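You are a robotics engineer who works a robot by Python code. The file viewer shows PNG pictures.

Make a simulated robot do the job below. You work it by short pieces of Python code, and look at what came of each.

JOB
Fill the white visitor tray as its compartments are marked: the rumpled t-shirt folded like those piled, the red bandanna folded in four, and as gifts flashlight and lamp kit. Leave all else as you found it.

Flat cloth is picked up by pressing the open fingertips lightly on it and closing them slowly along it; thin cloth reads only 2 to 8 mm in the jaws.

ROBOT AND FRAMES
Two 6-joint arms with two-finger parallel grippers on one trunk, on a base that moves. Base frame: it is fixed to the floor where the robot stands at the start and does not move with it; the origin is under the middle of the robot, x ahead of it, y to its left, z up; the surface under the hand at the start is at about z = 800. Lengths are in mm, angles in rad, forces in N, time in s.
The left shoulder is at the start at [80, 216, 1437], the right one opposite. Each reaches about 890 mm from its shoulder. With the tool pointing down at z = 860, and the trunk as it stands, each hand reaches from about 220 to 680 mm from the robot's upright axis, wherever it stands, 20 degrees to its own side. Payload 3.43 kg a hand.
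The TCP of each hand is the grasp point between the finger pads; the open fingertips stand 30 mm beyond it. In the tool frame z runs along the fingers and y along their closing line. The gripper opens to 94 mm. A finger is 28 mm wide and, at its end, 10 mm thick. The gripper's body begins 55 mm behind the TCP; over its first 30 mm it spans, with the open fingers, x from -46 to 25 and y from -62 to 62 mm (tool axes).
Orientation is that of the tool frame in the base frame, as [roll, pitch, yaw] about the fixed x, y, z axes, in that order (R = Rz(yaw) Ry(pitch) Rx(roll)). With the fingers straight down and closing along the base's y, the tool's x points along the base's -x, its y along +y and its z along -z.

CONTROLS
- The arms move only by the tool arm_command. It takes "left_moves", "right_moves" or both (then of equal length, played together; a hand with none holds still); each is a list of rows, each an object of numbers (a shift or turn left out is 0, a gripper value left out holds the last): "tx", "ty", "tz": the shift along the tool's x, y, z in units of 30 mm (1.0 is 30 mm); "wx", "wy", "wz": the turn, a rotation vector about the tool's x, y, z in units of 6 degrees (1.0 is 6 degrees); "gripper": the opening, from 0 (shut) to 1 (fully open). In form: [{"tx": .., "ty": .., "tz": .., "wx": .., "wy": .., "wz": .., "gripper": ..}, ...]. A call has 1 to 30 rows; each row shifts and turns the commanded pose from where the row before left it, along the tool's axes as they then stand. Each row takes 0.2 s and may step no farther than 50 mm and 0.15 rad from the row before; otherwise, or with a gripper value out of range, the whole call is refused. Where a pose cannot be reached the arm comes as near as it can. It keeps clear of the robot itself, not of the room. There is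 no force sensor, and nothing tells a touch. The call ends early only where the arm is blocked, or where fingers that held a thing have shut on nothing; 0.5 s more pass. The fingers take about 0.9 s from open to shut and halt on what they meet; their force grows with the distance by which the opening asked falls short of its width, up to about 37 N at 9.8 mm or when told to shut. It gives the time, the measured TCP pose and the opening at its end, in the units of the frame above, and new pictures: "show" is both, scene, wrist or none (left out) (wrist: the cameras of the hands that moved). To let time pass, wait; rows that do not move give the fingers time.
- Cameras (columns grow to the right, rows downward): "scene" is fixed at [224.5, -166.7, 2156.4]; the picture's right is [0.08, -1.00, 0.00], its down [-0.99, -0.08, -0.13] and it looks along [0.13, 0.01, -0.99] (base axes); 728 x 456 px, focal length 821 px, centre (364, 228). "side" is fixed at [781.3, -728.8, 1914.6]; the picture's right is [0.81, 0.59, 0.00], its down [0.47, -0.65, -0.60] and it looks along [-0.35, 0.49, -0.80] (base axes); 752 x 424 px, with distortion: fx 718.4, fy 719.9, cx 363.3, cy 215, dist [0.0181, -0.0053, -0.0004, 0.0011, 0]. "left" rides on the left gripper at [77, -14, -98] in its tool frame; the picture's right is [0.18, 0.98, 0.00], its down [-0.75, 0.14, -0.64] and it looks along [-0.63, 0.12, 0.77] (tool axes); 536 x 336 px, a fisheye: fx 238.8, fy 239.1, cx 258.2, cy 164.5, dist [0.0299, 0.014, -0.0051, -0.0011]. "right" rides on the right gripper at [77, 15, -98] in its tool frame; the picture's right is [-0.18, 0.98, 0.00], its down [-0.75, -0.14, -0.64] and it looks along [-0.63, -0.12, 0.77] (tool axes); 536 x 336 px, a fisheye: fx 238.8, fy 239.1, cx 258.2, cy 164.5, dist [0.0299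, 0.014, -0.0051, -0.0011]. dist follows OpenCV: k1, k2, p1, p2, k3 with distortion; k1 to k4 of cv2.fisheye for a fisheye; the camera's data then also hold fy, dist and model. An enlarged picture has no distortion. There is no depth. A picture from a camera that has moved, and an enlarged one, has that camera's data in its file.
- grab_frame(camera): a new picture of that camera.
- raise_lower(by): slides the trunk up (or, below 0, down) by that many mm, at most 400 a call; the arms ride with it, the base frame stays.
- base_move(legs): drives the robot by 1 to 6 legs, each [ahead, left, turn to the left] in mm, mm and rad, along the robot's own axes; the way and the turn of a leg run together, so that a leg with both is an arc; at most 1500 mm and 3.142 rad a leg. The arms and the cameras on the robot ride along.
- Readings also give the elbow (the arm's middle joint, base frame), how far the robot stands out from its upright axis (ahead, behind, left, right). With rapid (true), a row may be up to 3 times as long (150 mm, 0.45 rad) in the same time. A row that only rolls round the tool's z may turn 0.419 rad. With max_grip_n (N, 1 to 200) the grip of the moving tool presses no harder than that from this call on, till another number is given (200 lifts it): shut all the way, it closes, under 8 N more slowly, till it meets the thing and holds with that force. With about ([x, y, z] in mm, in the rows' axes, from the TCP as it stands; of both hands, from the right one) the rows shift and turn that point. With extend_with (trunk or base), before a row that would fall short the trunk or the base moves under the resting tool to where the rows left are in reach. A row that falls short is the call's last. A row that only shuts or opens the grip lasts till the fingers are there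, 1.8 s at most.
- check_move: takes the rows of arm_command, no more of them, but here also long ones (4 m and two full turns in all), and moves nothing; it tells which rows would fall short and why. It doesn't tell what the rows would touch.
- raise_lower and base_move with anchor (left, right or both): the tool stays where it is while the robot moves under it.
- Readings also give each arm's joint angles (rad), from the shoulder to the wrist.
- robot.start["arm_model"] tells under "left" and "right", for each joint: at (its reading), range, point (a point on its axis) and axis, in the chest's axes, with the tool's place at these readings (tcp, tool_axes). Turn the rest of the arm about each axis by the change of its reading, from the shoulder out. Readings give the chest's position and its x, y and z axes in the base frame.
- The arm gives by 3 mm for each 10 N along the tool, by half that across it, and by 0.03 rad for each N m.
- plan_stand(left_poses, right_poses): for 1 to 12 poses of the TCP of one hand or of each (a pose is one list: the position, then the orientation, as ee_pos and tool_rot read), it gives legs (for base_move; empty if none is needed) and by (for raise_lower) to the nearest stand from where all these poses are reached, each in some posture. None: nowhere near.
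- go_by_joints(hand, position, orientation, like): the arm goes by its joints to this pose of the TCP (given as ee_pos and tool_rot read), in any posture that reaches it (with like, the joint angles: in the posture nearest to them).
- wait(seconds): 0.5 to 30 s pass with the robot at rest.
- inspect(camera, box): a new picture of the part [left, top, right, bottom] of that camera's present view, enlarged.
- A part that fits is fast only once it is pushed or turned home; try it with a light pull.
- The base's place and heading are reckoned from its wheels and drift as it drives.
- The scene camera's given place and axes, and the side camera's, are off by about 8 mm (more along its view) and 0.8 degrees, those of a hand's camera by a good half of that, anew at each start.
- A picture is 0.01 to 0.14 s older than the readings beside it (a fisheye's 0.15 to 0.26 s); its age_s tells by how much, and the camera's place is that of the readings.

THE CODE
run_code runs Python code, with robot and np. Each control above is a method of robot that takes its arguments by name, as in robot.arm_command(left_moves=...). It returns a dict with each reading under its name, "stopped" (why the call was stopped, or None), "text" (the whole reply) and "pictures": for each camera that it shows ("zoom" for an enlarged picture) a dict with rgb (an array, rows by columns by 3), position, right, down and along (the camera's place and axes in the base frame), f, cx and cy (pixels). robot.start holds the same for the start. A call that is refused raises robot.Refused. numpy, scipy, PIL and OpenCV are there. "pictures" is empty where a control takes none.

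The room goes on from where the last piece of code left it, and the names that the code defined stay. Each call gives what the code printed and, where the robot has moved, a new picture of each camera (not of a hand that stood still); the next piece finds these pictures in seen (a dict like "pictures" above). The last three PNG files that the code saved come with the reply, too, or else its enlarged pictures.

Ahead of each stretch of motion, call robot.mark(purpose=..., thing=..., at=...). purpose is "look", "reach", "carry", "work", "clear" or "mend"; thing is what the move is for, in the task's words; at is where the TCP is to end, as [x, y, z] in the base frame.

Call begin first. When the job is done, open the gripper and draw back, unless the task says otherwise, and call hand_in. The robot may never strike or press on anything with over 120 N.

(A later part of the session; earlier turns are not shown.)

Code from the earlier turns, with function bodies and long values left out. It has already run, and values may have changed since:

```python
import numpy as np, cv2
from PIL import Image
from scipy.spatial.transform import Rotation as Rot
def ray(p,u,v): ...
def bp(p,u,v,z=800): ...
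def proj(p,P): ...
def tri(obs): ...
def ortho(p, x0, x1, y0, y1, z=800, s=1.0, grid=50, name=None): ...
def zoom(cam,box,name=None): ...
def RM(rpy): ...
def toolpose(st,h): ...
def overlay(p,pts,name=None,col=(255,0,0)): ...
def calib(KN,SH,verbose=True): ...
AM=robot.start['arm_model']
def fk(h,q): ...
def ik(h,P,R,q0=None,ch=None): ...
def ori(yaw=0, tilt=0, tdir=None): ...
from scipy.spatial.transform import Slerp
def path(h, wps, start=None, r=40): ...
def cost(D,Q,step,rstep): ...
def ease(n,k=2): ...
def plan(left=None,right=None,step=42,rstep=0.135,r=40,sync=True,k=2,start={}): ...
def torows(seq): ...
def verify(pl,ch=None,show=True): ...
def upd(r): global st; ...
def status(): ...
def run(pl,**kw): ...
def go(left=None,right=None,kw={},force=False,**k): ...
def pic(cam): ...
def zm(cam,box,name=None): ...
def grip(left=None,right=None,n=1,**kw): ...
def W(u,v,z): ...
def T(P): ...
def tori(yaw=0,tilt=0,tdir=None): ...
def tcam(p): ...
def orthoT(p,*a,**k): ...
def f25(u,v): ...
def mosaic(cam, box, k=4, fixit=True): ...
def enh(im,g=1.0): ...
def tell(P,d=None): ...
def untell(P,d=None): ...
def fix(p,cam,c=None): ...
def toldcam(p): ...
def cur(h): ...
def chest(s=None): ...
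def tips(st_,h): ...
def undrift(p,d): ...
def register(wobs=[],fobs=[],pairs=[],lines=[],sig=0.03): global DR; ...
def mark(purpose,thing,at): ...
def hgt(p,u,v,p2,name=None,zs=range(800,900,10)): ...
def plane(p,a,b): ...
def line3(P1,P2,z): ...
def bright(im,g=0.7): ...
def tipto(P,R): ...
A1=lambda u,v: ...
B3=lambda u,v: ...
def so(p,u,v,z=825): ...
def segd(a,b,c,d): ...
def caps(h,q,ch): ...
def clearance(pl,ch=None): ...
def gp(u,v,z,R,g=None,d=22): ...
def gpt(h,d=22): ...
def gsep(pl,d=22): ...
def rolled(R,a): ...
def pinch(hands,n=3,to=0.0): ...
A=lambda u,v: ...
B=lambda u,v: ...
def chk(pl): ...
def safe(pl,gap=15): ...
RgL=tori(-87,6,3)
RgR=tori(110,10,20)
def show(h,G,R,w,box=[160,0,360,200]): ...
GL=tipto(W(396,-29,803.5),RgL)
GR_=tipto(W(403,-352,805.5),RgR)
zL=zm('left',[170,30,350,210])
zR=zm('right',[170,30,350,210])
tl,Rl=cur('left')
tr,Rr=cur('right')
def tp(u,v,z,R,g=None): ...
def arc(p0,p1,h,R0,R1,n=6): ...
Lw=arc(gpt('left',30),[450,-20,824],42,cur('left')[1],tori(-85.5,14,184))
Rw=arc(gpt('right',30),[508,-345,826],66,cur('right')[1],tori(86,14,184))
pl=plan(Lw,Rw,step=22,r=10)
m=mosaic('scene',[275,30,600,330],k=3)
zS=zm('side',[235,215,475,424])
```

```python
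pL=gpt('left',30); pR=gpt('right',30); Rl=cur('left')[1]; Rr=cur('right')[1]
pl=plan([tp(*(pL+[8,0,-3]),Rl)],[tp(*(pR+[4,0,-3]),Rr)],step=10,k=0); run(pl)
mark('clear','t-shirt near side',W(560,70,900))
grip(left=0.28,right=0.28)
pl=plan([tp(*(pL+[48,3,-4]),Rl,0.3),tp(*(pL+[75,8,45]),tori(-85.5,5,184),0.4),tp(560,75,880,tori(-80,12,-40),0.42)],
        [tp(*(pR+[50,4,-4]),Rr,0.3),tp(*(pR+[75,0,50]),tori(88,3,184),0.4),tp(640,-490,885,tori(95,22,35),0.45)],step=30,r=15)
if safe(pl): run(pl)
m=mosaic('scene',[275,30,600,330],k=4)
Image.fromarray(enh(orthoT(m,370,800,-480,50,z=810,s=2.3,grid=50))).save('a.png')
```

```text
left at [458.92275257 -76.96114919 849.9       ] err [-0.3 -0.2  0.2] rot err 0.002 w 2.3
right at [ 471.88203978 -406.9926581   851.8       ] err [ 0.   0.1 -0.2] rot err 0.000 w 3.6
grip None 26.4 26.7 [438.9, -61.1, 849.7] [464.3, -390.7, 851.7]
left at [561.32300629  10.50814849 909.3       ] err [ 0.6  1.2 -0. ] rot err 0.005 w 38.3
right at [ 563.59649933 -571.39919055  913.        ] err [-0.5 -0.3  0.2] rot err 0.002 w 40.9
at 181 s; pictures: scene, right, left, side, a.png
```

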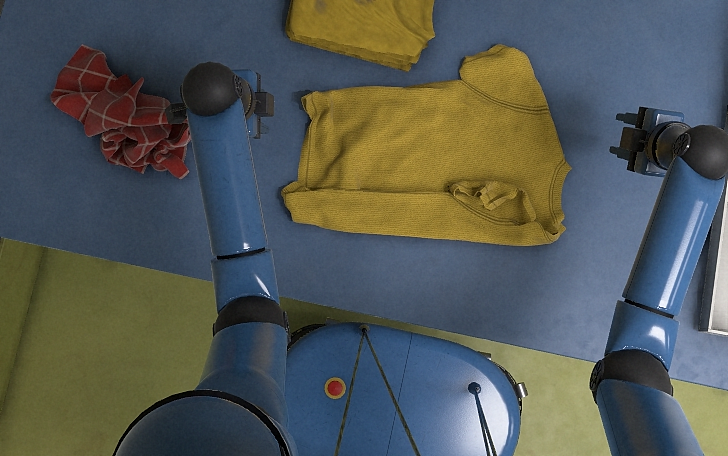

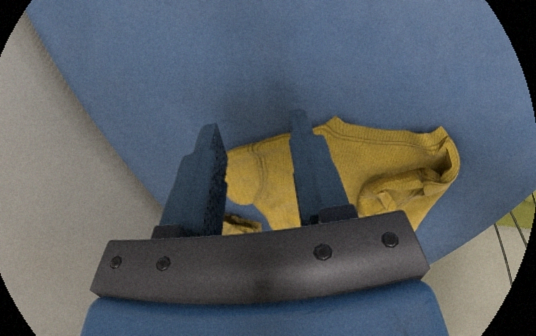

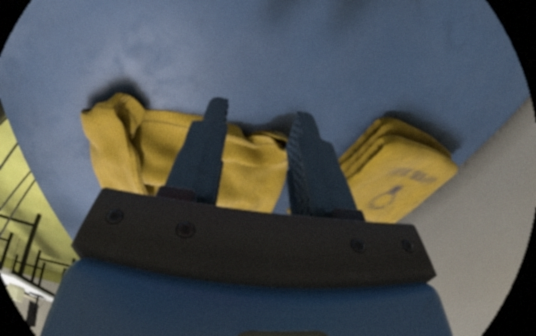

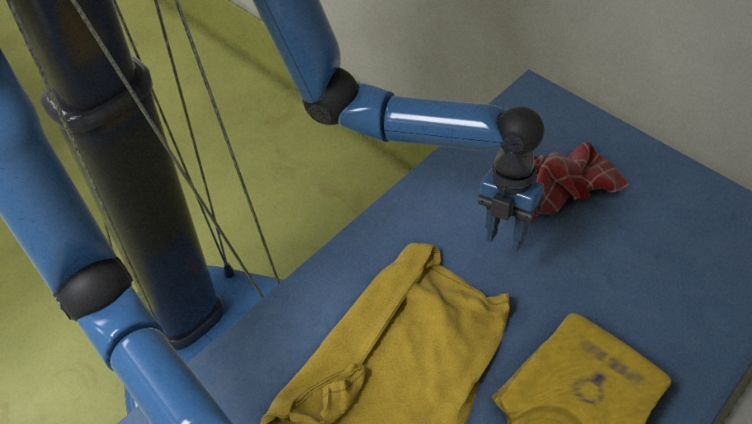

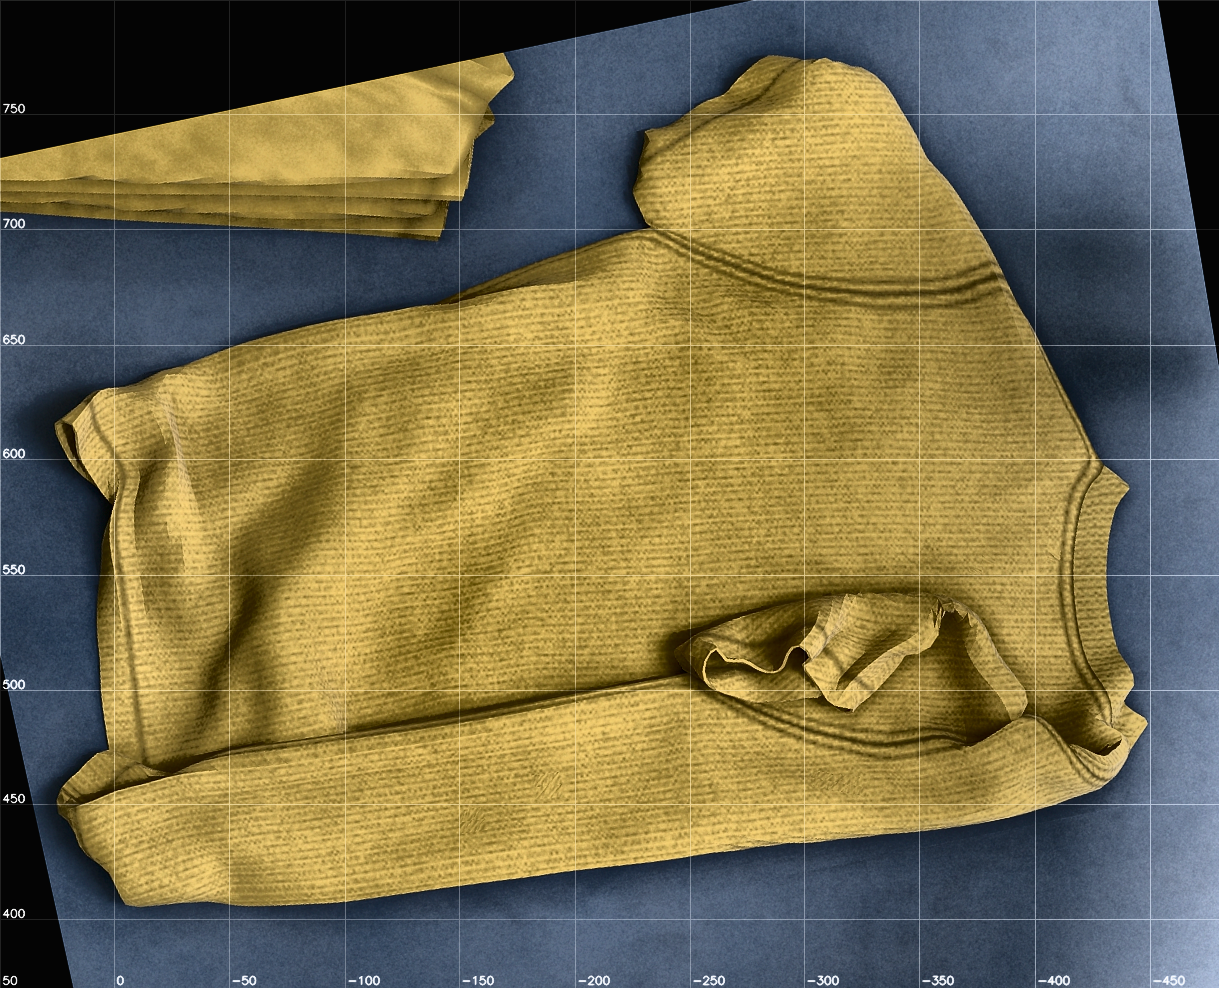

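```python
zC=zm('scene',[440,165,550,235]); zS=zm('side',[290,355,380,424]); zR=zm('right',[350,130,460,240])
Image.fromarray(np.vstack([enh(zC['rgb']),enh(zS['rgb'])[:,:728]])).save('a.png'); Image.fromarray(cv2.resize(enh(zR['rgb']),None,fx=1.5,fy=1.5)).save('b.png')
zS3=zm('side',[455,275,535,335]); zL=zm('left',[215,105,315,205]); Image.fromarray(np.vstack([enh(zS3['rgb'])[:,100:636],enh(zL['rgb'])])).save('c.png')
```

```text
at 181 s; pictures: a.png, b.png, c.png
```

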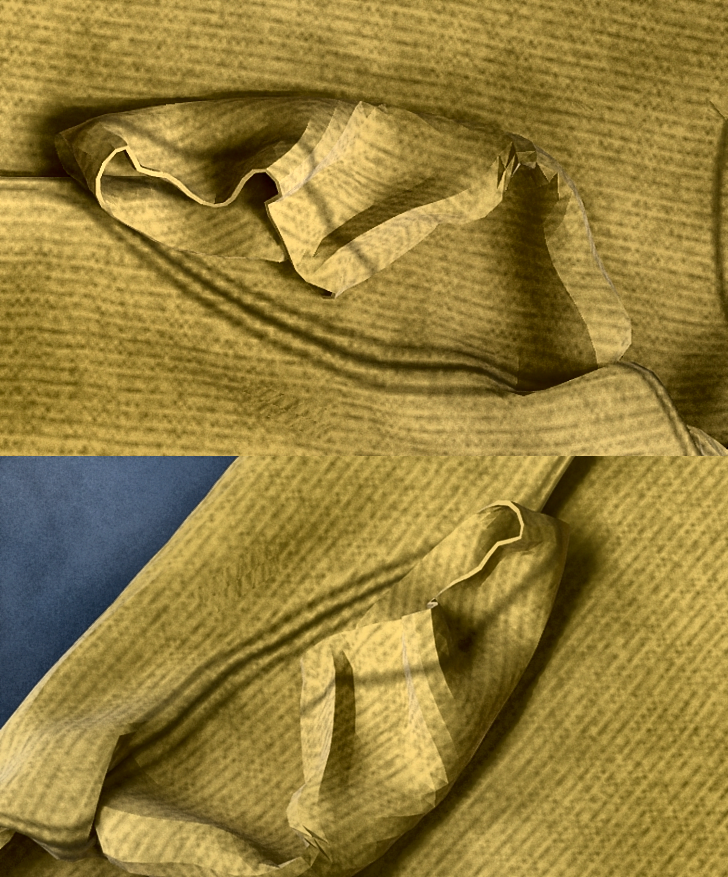

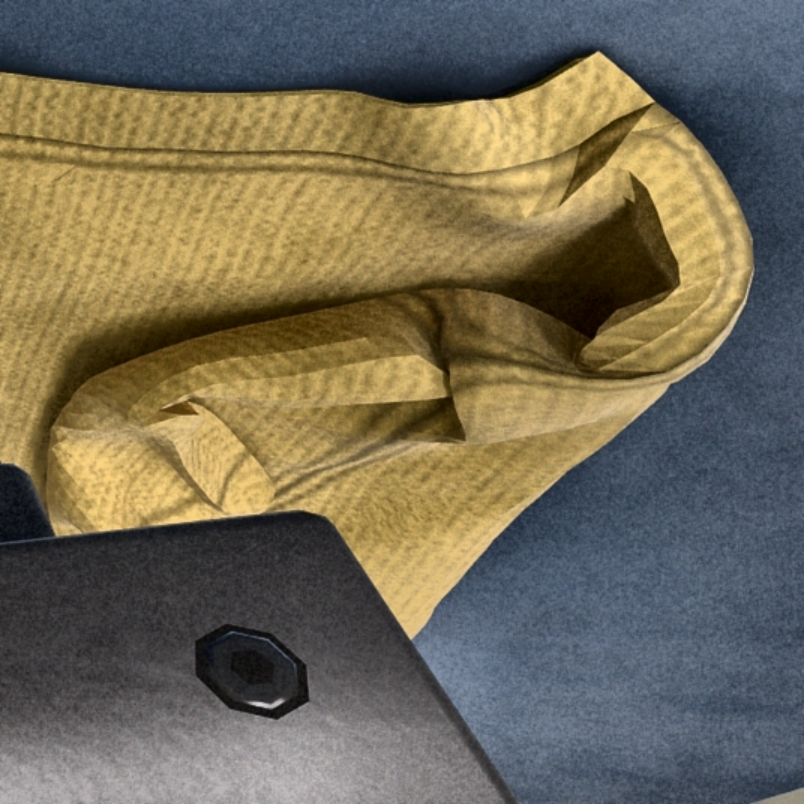

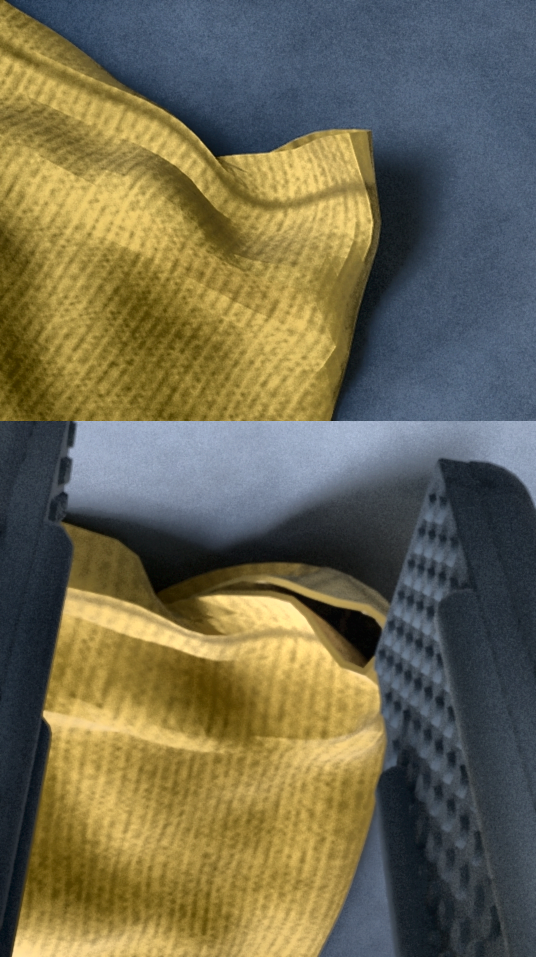

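```python
for n,o in dict(topcorner=[(zC,333,296),(zS,305,655-456)],mid=[(zC,268,200),(zS,432,603-456)],lowcorner=[(zC,125,149),(zS,520,537-456)],low2=[(zC,100,195),(zS,507,502-456)],kink=[(zC,522,160),(zS,308,850-456)],sh=[(zC,520,392),(zS,122,735-456)],sh2=[(zC,630,345),(zS,102,830-456),(zR,440/1.5,358/1.5)],outer=[(zC,362,102),(zS,447,785-456)]).items():
    X,e=tri(o); print(n,T(X).round(1),np.round(e,1))
X,e=tri([(zS3,472,131),so(m,617,25,810)]); print('H1',T(X),e)
```

```text
topcorner [ 489.6 -318.1  820.6] [0.9 0.9]
mid [ 508.5 -293.1  839.5] [3.8 3.8]
lowcorner [ 513.  -258.9  833.2] [0.4 0.4]
low2 [ 501.7 -254.   830.5] [1.9 1.9]
kink [ 530.9 -357.7  830.6] [0.2 0.2]
sh [ 473.2 -367.8  828.9] [0.3 0.3]
sh2 [ 488.6 -391.9  826.9] [2.5 3.5 2.8]
outer [ 540.7 -317.2  816. ] [0.4 0.4]
H1 [610.8248636   22.27889691 832.77233913] [0.1507035647744598, 0.15070356477441654]
at 181 s; pictures: none, as the robot has not moved
```

```python
Rg=tori(90,5,0)
pl=plan(None,[tp(520,-330,880,tori(92,8,20),0.45),tp(505,-297,860,Rg,0.45),tp(506,-297,823,Rg,0.45)],step=34,r=15)
mark('work','t-shirt sleeve',pl['right'][-1][0])
if safe(pl):
    run(pl); a=zm('right',[170,30,350,210]); pinch(['right'],n=2); b=zm('right',[170,30,350,210])
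    Image.fromarray(np.hstack([a['rgb'],b['rgb']])).save('a.png')
```

```text
right at [ 463.06070403 -357.42135556  852.2       ] err [ 0.6 -0.1 -0.7] rot err 0.005 w 40.9
pinch None 185.3 38.3 2.0 [555.6  79.9 909.2] [ 503.6 -296.7  852.3]
at 186 s; pictures: scene, right, side, a.png
```

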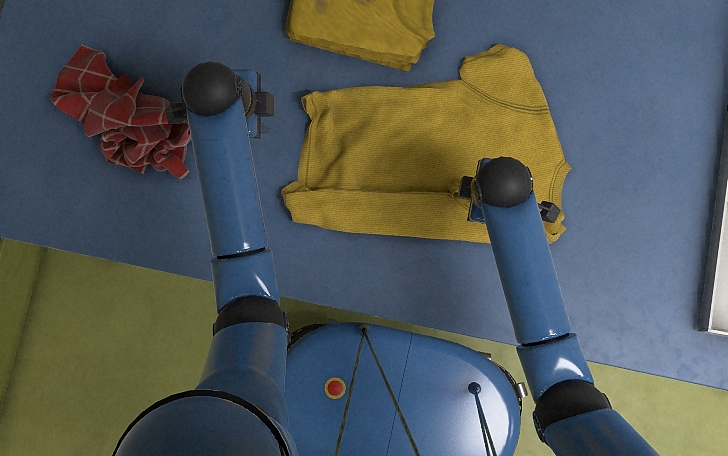

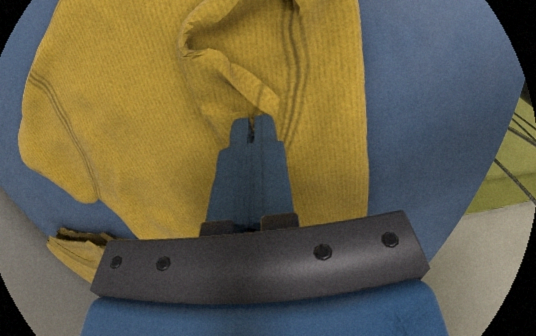

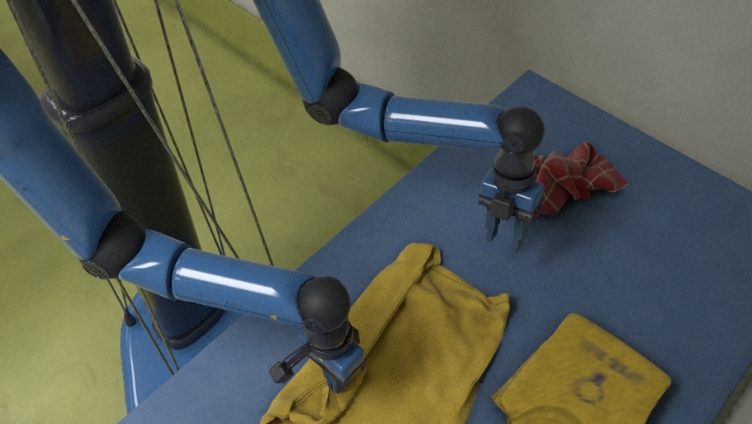

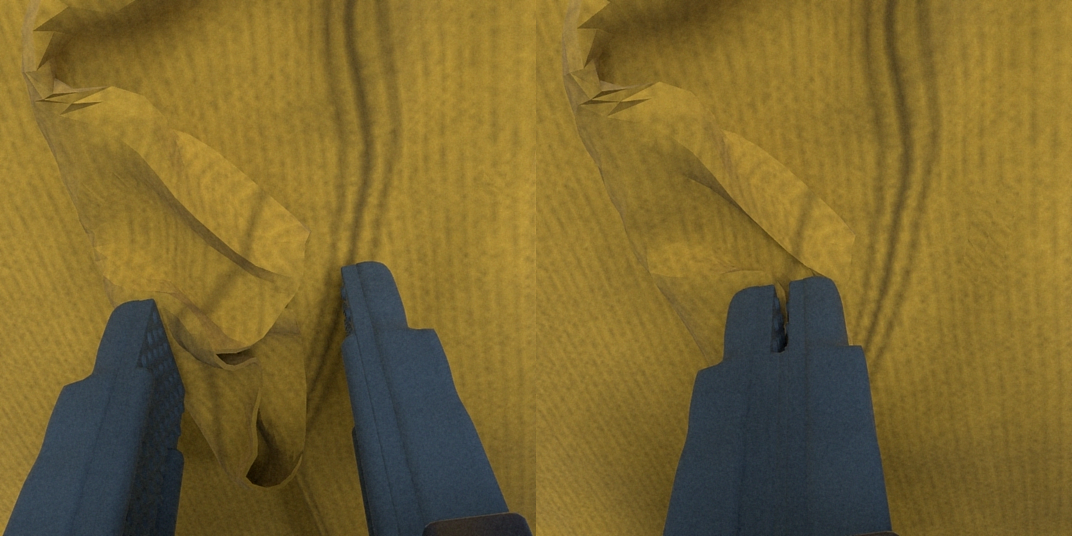

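```python
status()
m=mosaic('scene',[275,30,600,330],k=4); Image.fromarray(enh(orthoT(m,370,800,-480,50,z=810,s=2.3,grid=50))).save('a.png')
Image.fromarray(pic('right')['rgb']).resize((1072,672)).save('b.png')
Image.fromarray(pic('side')['rgb']).resize((1504,848)).save('c.png')
```

```text
left [561.20786784  10.1122405  909.2       ] z [ 0.14 -0.15 -0.98] y [0.99 0.06 0.13] w 38.3 q [0.387, 0.216, 0.0, 1.576, 0.183, -1.688, -1.724]
right [ 462.7723291  -357.11016447  852.3       ] z [ 0.08 -0.01 -1.  ] y [-0.99  0.12 -0.08] w 2.0 q [-0.471, 0.175, 0.0, 1.466, -0.038, -1.566, -1.126]
t 185.3 base [-12.3, -262.8, -0.109] chest [-10.6, -263.3, 1422.3]
at 186 s; pictures: a.png, b.png, c.png
```

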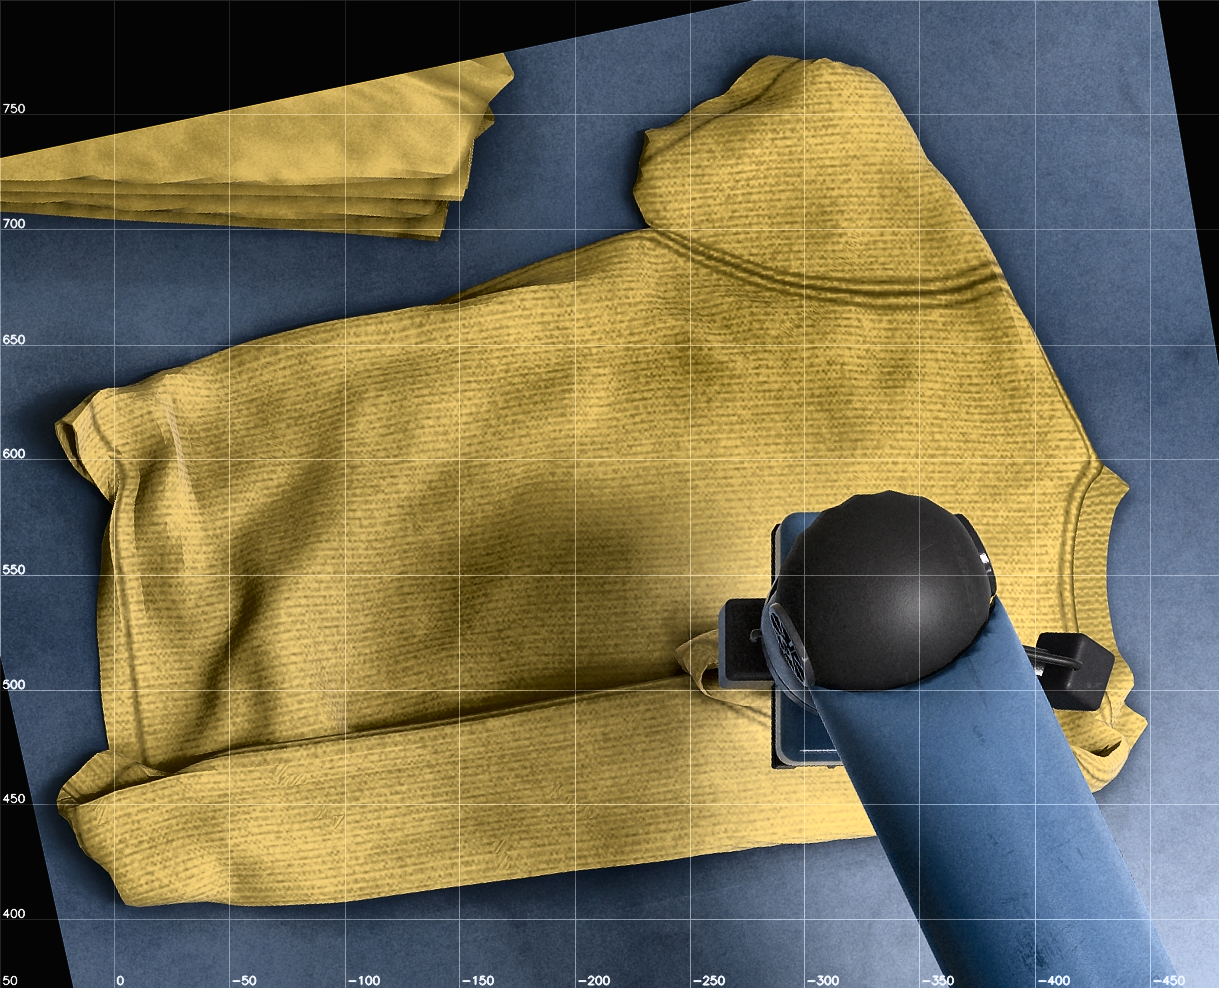

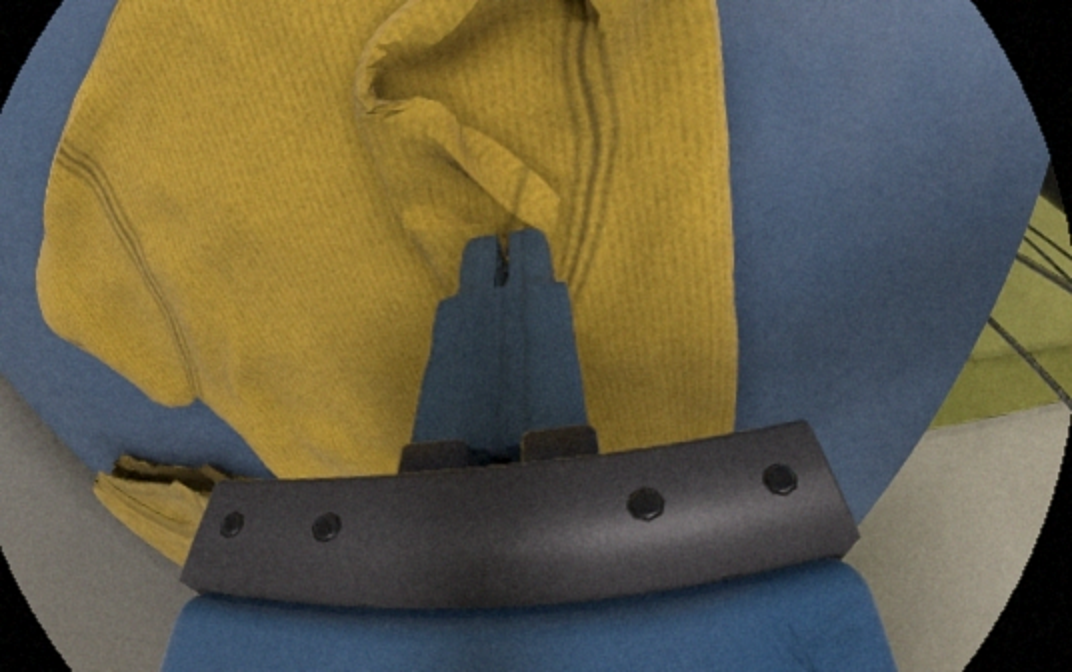

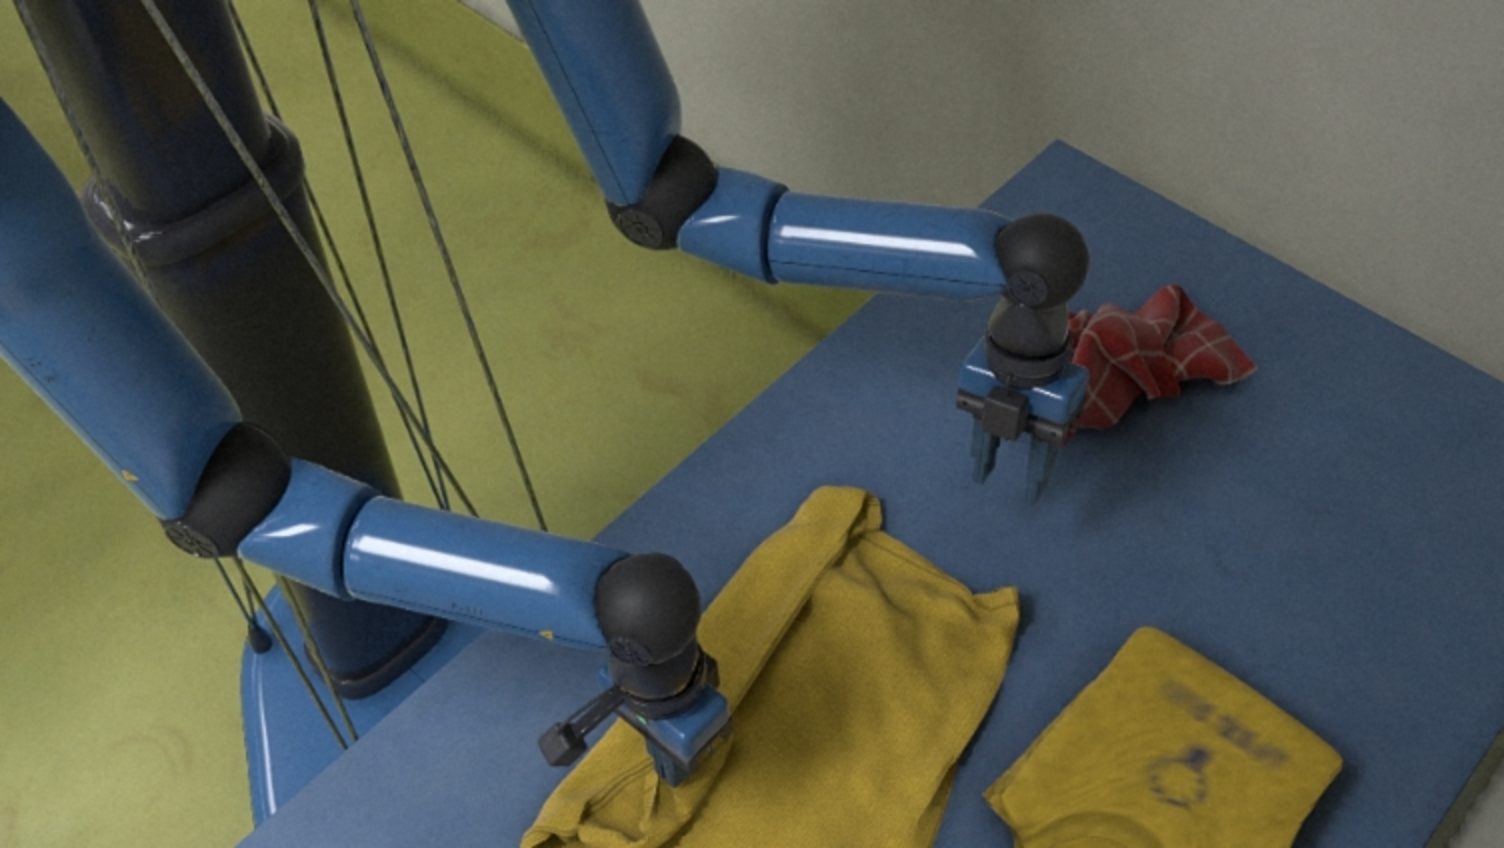

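```python
R0=tori(90,5,0); Rm=tori(90,5,184); R1=tori(90,14,184)
mark('work','t-shirt sleeve',W(563,-295,853))
pl=plan(right=[tp(515,-297,842,R0,0),tp(540,-296,842,Rm,0),tp(563,-295,823,R1,0)],step=22,r=15)
print(safe(pl))
run(pl)
Image.fromarray(pic('right')['rgb']).resize((1072,672)).save('b.png')
zm('side',[230,300,450,424],'c.png')
```

```text
True
right at [ 529.28718901 -363.24395707  852.3       ] err [ 0.1 -0.1  0.2] rot err 0.005 w 2.0
at 187 s; pictures: scene, right, side, b.png, c.png
```

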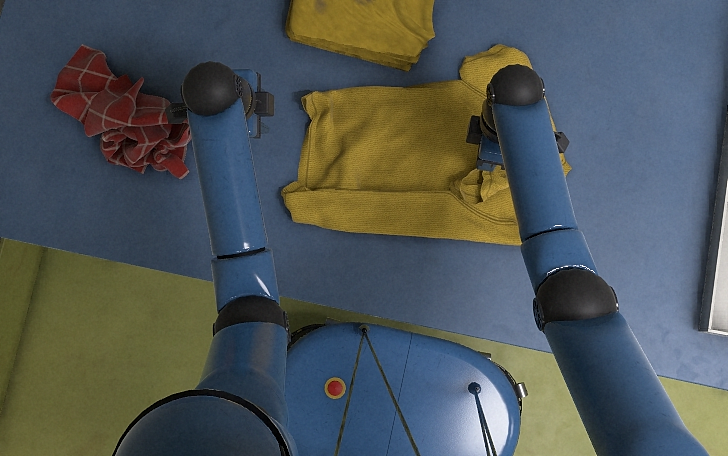

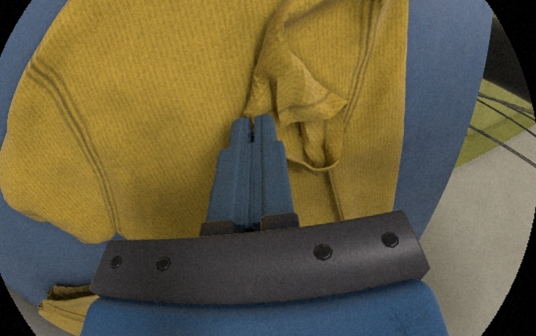

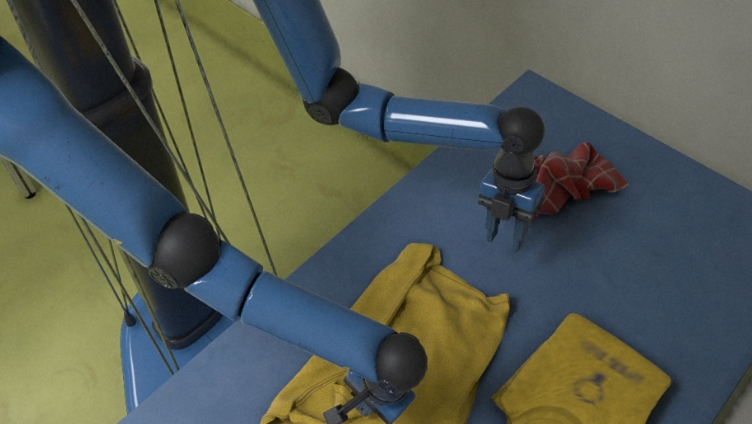

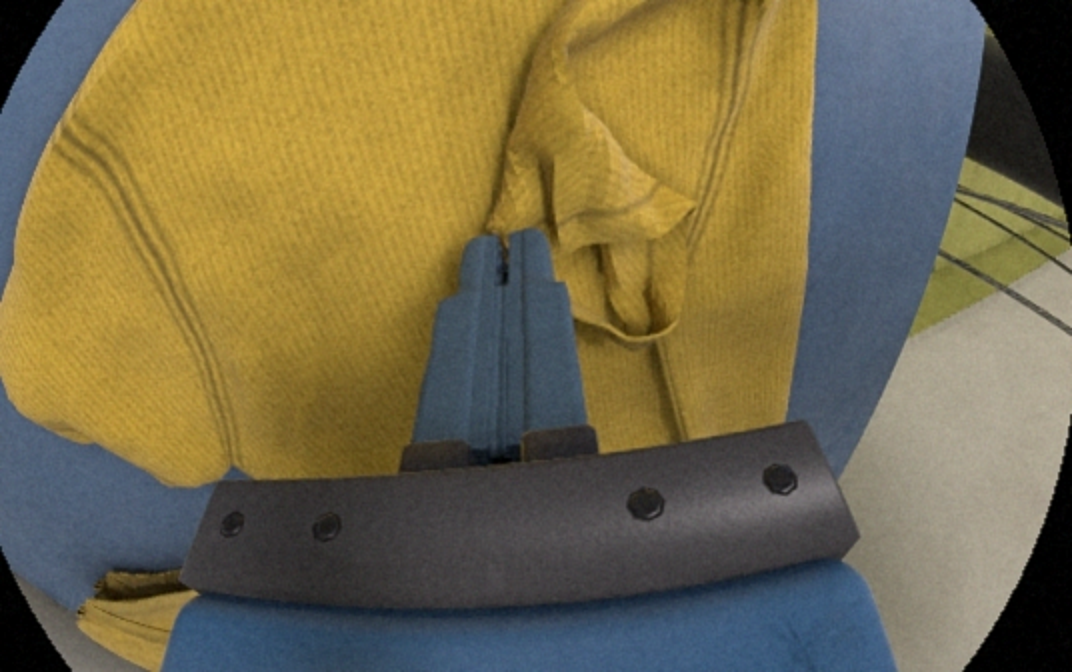

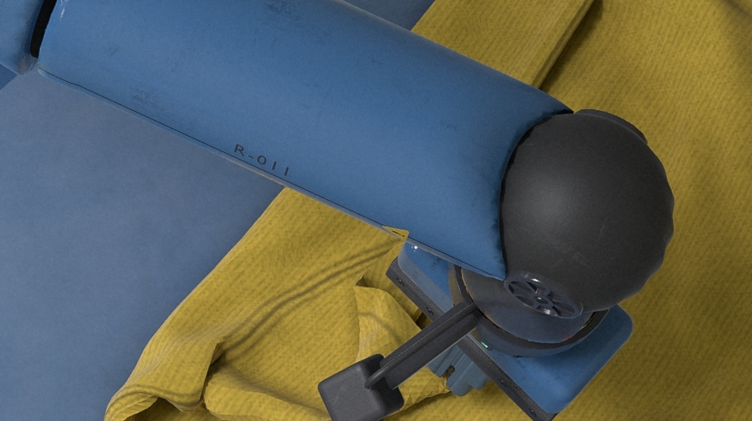

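```python
zm('scene',[430,130,550,230],'a.png')
zm('right',[190,0,400,200],'b.png')
```

```text
at 187 s; pictures: a.png, b.png
```

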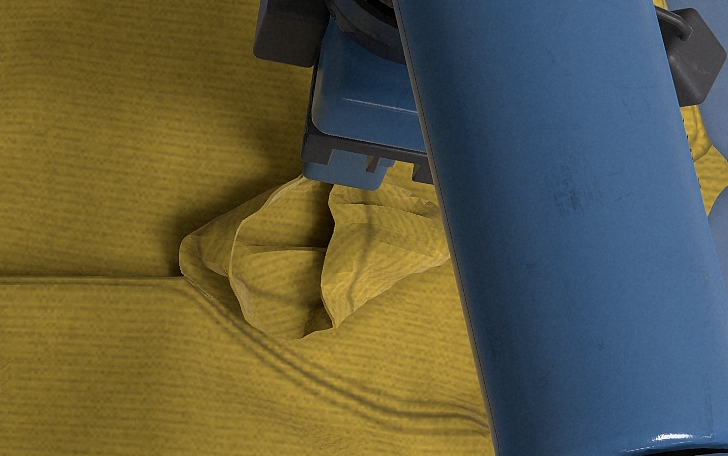

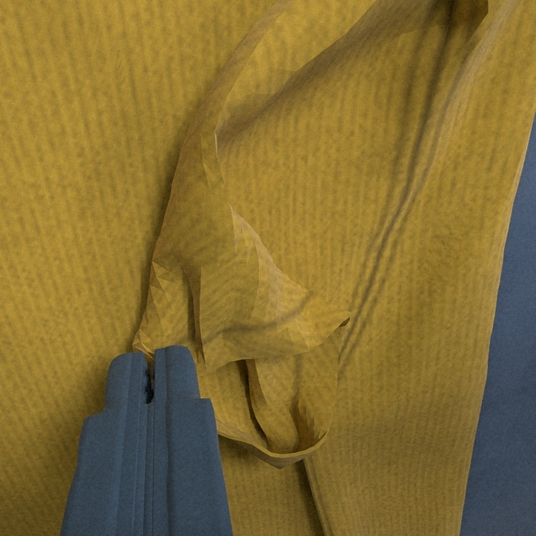

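```python
ps=zm('scene',[430,130,550,230],'a.png')
pr=zm('right',[190,0,400,200],'b.png')
print(type(ps))
for a,b in [((335,326),(349,319)),((300,338),(326,438)),((232,265),(280,465)),((322,275),(300,355)),((330,195),(205,368)),((450,255),(232,208))]:
    r_=tri([(ps,*a),(pr,*b)])
    print(a,b,r_, T(r_[0]) if isinstance(r_,tuple) else T(r_))
```

```text
<class 'dict'>
(335, 326) (349, 319) (array([ 459.07499346, -363.87058483,  827.27827585]), [0.9524772801240913, 0.9524772801239674]) [ 500.79511396 -303.90114505  827.27827585]
(300, 338) (326, 438) (array([ 464.52202896, -342.96050246,  841.69072189]), [15.703652910916848, 15.703652910916961]) [ 503.59716802 -282.47568744  841.69072189]
(232, 265) (280, 465) (array([ 484.08745838, -322.98890569,  830.59548515]), [7.570590481538361, 7.570590481538406]) [ 520.52463797 -260.22413768  830.59548515]
(322, 275) (300, 355) (array([ 476.6239687 , -358.46948751,  828.07609196]), [0.2714811088485335, 0.27148110884859655]) [ 517.5353625  -296.35777294  828.07609196]
(330, 195) (205, 368) (array([ 506.24421572, -361.43679857,  820.30336901]), [1.3621440219805987, 1.3621440219804801]) [ 547.29460702 -295.61525408  820.30336901]
(450, 255) (232, 208) (array([ 487.85681494, -405.19635446,  824.17315449]), [0.4138035560335367, 0.4138035560336217]) [ 534.49683049 -341.32315443  824.17315449]
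at 187 s; pictures: a.png, b.png
```

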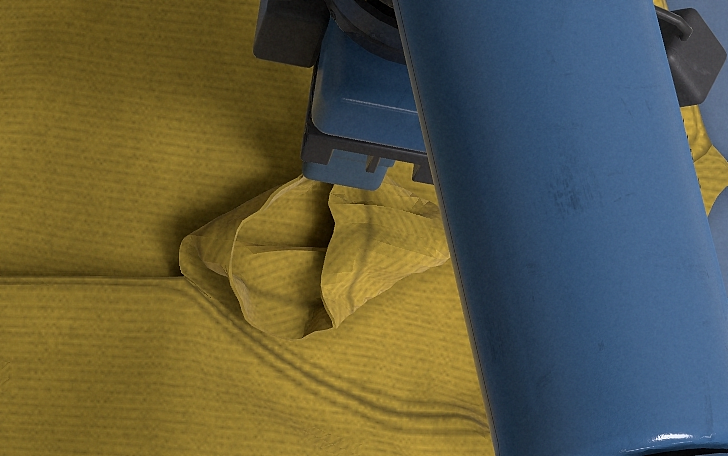

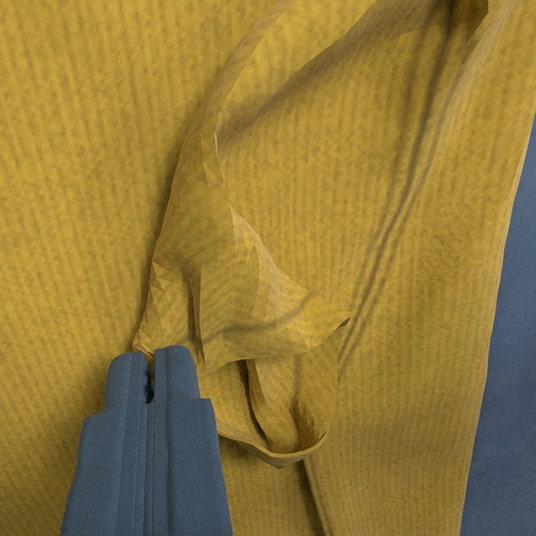

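```python
mark('work','t-shirt sleeve',W(600,-318,848))
grip(right=0.2)
Ra=tori(90,8,184); Rb=tori(90,6,0); Rc=tori(92,6,184)
pl=plan(right=[tp(560,-296,856,Ra,0.2),tp(480,-300,858,Rb,0.16),tp(468,-300,818,Rb,0.16)],step=36,r=18)
pl2=plan(right=[tp(560,-296,856,Ra,0.2),tp(476,-300,858,Rb,0.16),tp(466,-300,817,Rb,0.16),tp(520,-304,817,Rb,0.16),tp(590,-312,817,Rc,0.16),tp(625,-315,875,Rc,0.3)],step=30,r=10)
print(safe(pl2))
run(pl2)
Image.fromarray(pic('right')['rgb']).resize((1072,672)).save('b.png')
zm('scene',[430,110,570,250],'a.png')
```

```text
grip None 38.3 18.8 [538.1, 29.6, 909.2] [520.5, -344.7, 852.0]
True
right at [ 583.87728755 -390.83981076  905.3       ] err [-0.2 -0.3  0.5] rot err 0.005 w 28.1
at 192 s; pictures: scene, right, side, b.png, a.png
```

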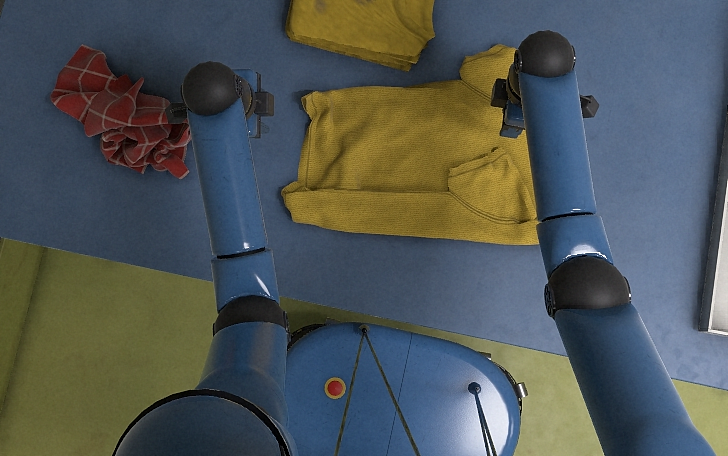

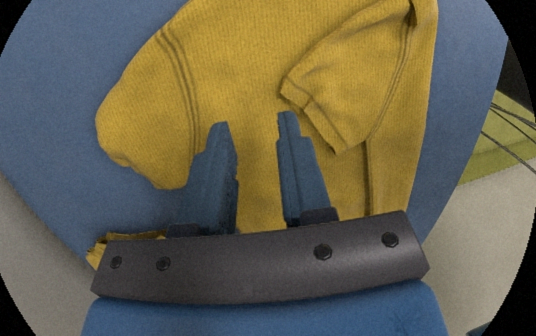

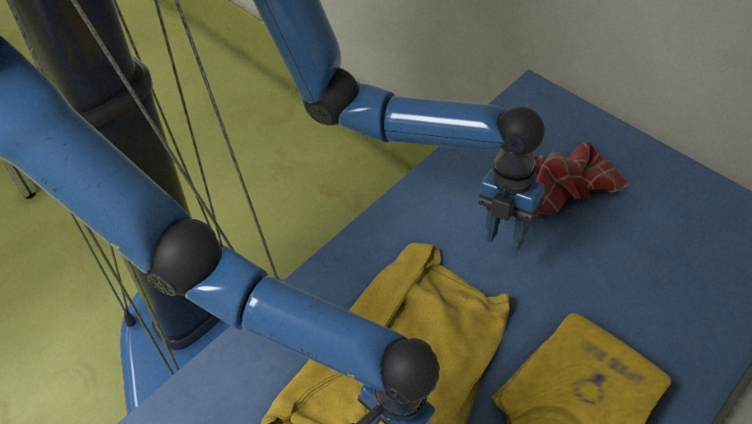

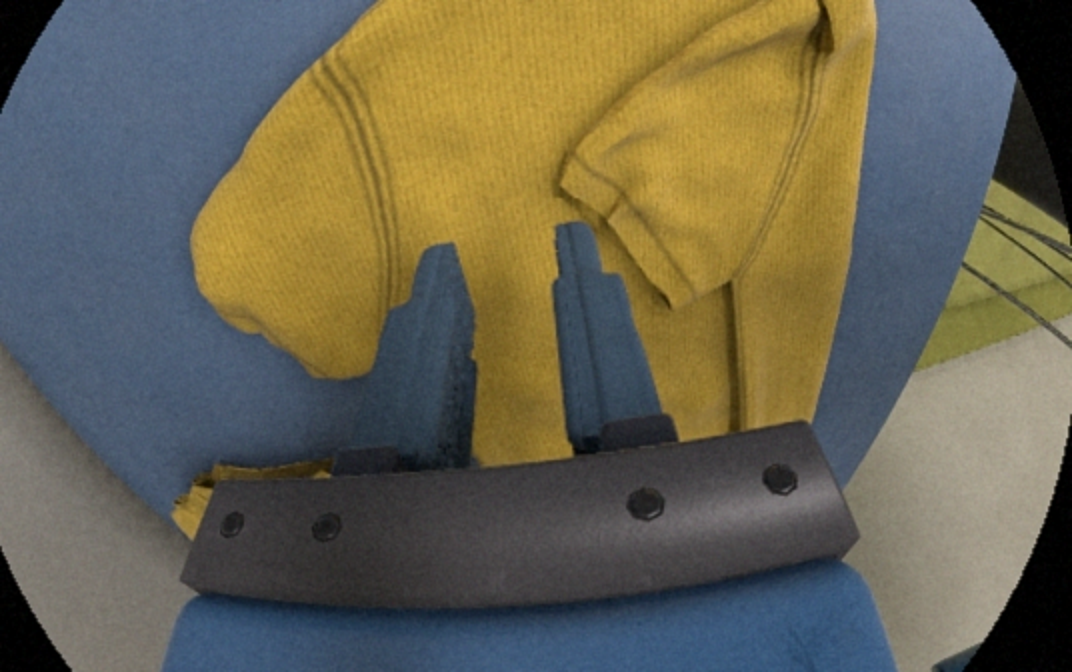

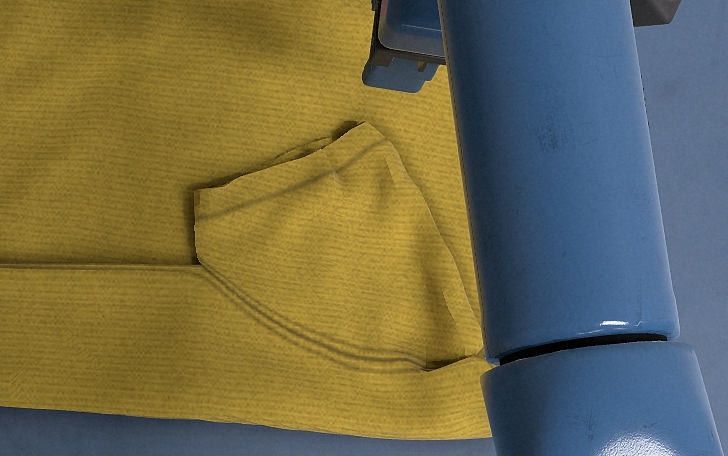

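```python
m=mosaic('scene',[275,20,600,280],k=4); Image.fromarray(enh(orthoT(m,370,830,-480,50,z=810,s=2.3,grid=50))).save('a.png')
zm('right',[60,60,260,260],'b.png')
zm('side',[440,270,560,380],'c.png')
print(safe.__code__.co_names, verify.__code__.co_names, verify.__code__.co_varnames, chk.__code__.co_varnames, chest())
```

```text
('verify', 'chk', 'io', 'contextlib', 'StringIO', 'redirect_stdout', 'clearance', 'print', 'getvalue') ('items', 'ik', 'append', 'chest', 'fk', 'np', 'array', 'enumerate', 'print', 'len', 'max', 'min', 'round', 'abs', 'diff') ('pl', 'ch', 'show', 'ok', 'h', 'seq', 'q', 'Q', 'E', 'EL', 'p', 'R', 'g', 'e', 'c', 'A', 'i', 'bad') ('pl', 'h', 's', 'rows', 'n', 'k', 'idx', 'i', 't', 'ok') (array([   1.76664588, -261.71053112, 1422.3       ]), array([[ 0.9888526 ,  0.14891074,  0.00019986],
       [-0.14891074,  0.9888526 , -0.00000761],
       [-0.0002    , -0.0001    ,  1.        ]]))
at 192 s; pictures: a.png, b.png, c.png
```

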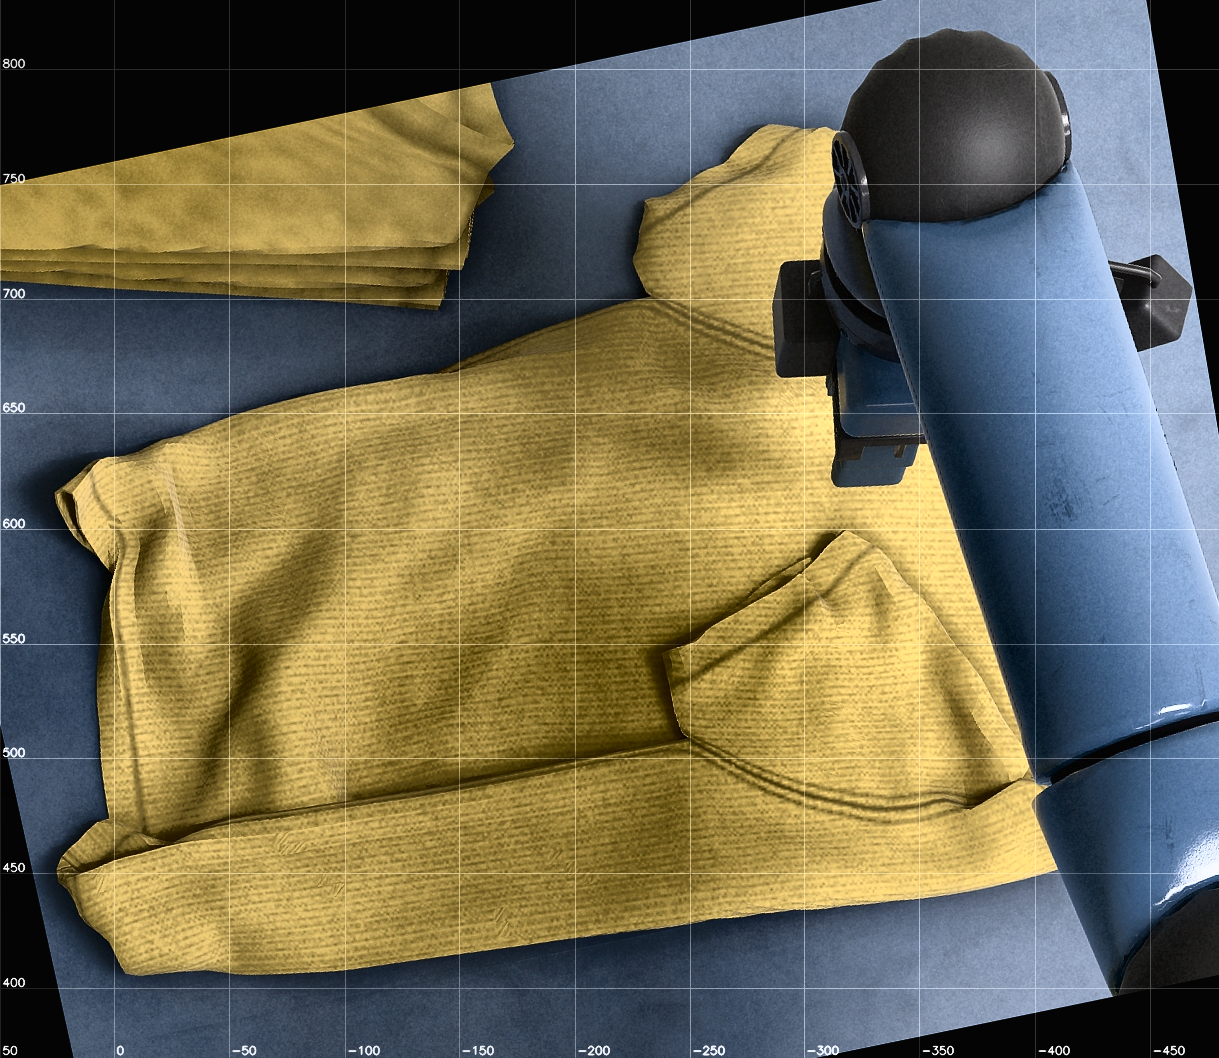

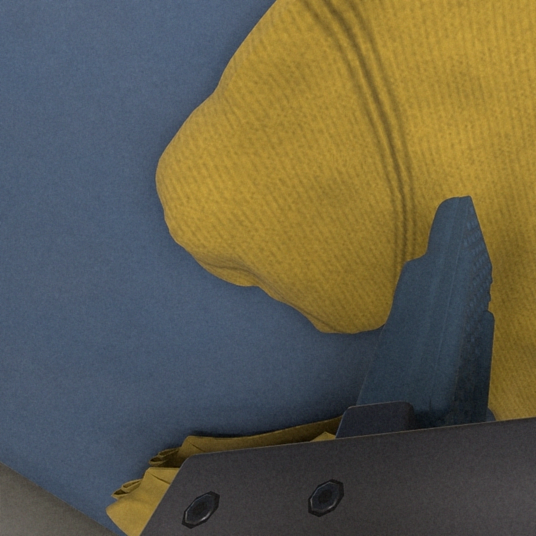

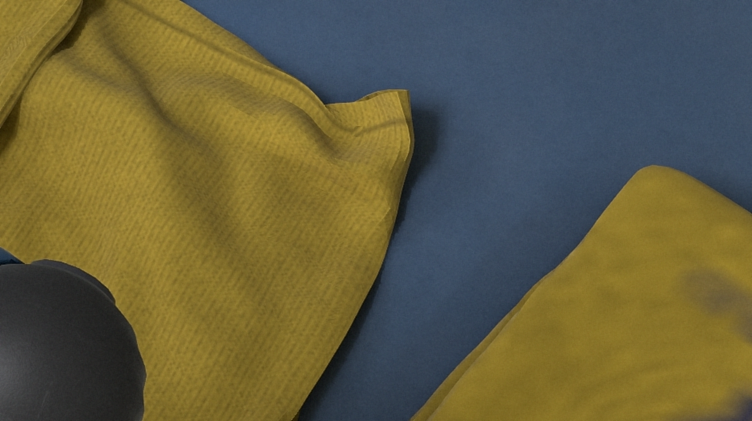

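```python
def chs(du,dv,dz,dth=0):
    c,A=chest(); t=T(c); return W(t[0]+du,t[1]+dv,c[2]+dz), Rot.from_euler('z',dth,degrees=True).as_matrix()@A
def farfold():
    L0=tori(-85,6,184); L1=tori(-85,22,4); R0=tori(95,4,184); R1=tori(92,22,4)
    l=[tp(621,-10,804,L0,0),tp(655,-8,818,L0,0)]+arc((655,-8,818),(548,-18,823),44,L0,L1,5)+[tp(505,-20,823,L1,.28)]
    r=[tp(767,-303,804,R0,0),tp(756,-304,820,R0,0)]+arc((756,-304,820),(500,-324,830),88,R0,R1,5)+[tp(455,-328,828,R1,.28)]
    return l,r
l,r=farfold()
pl=plan(l[1:],r[1:],start={'left':l[0],'right':r[0]},step=32,r=15)
for c in [(55,55,-130),(55,55,-100),(55,100,-100),(50,100,-110),(55,130,-90)]:
    print(c); ch=chs(*c); verify(pl,ch)
    q,e=ik('right',r[0][0],r[0][1],None,ch); print(q.round(2),e)
print(AM['right']['range'])
```

```text
Traceback (most recent call last):
  File "code97", line 9, in <module>
    pl=plan(l[1:],r[1:],start={'left':l[0],'right':r[0]},step=32,r=15)
  File "code11", line 60, in plan
    PP={h:path(h,w,start.get(h),r) for h,w in W.items()}
          ~~~~^^^^^^^^^^^^^^^^^^^^
  File "code11", line 36, in path
    t0,R0=start if start is not None else cur(h)
    ^^^^^
ValueError: too many values to unpack (expected 2)
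at 192 s; pictures: none, as the robot has not moved
```

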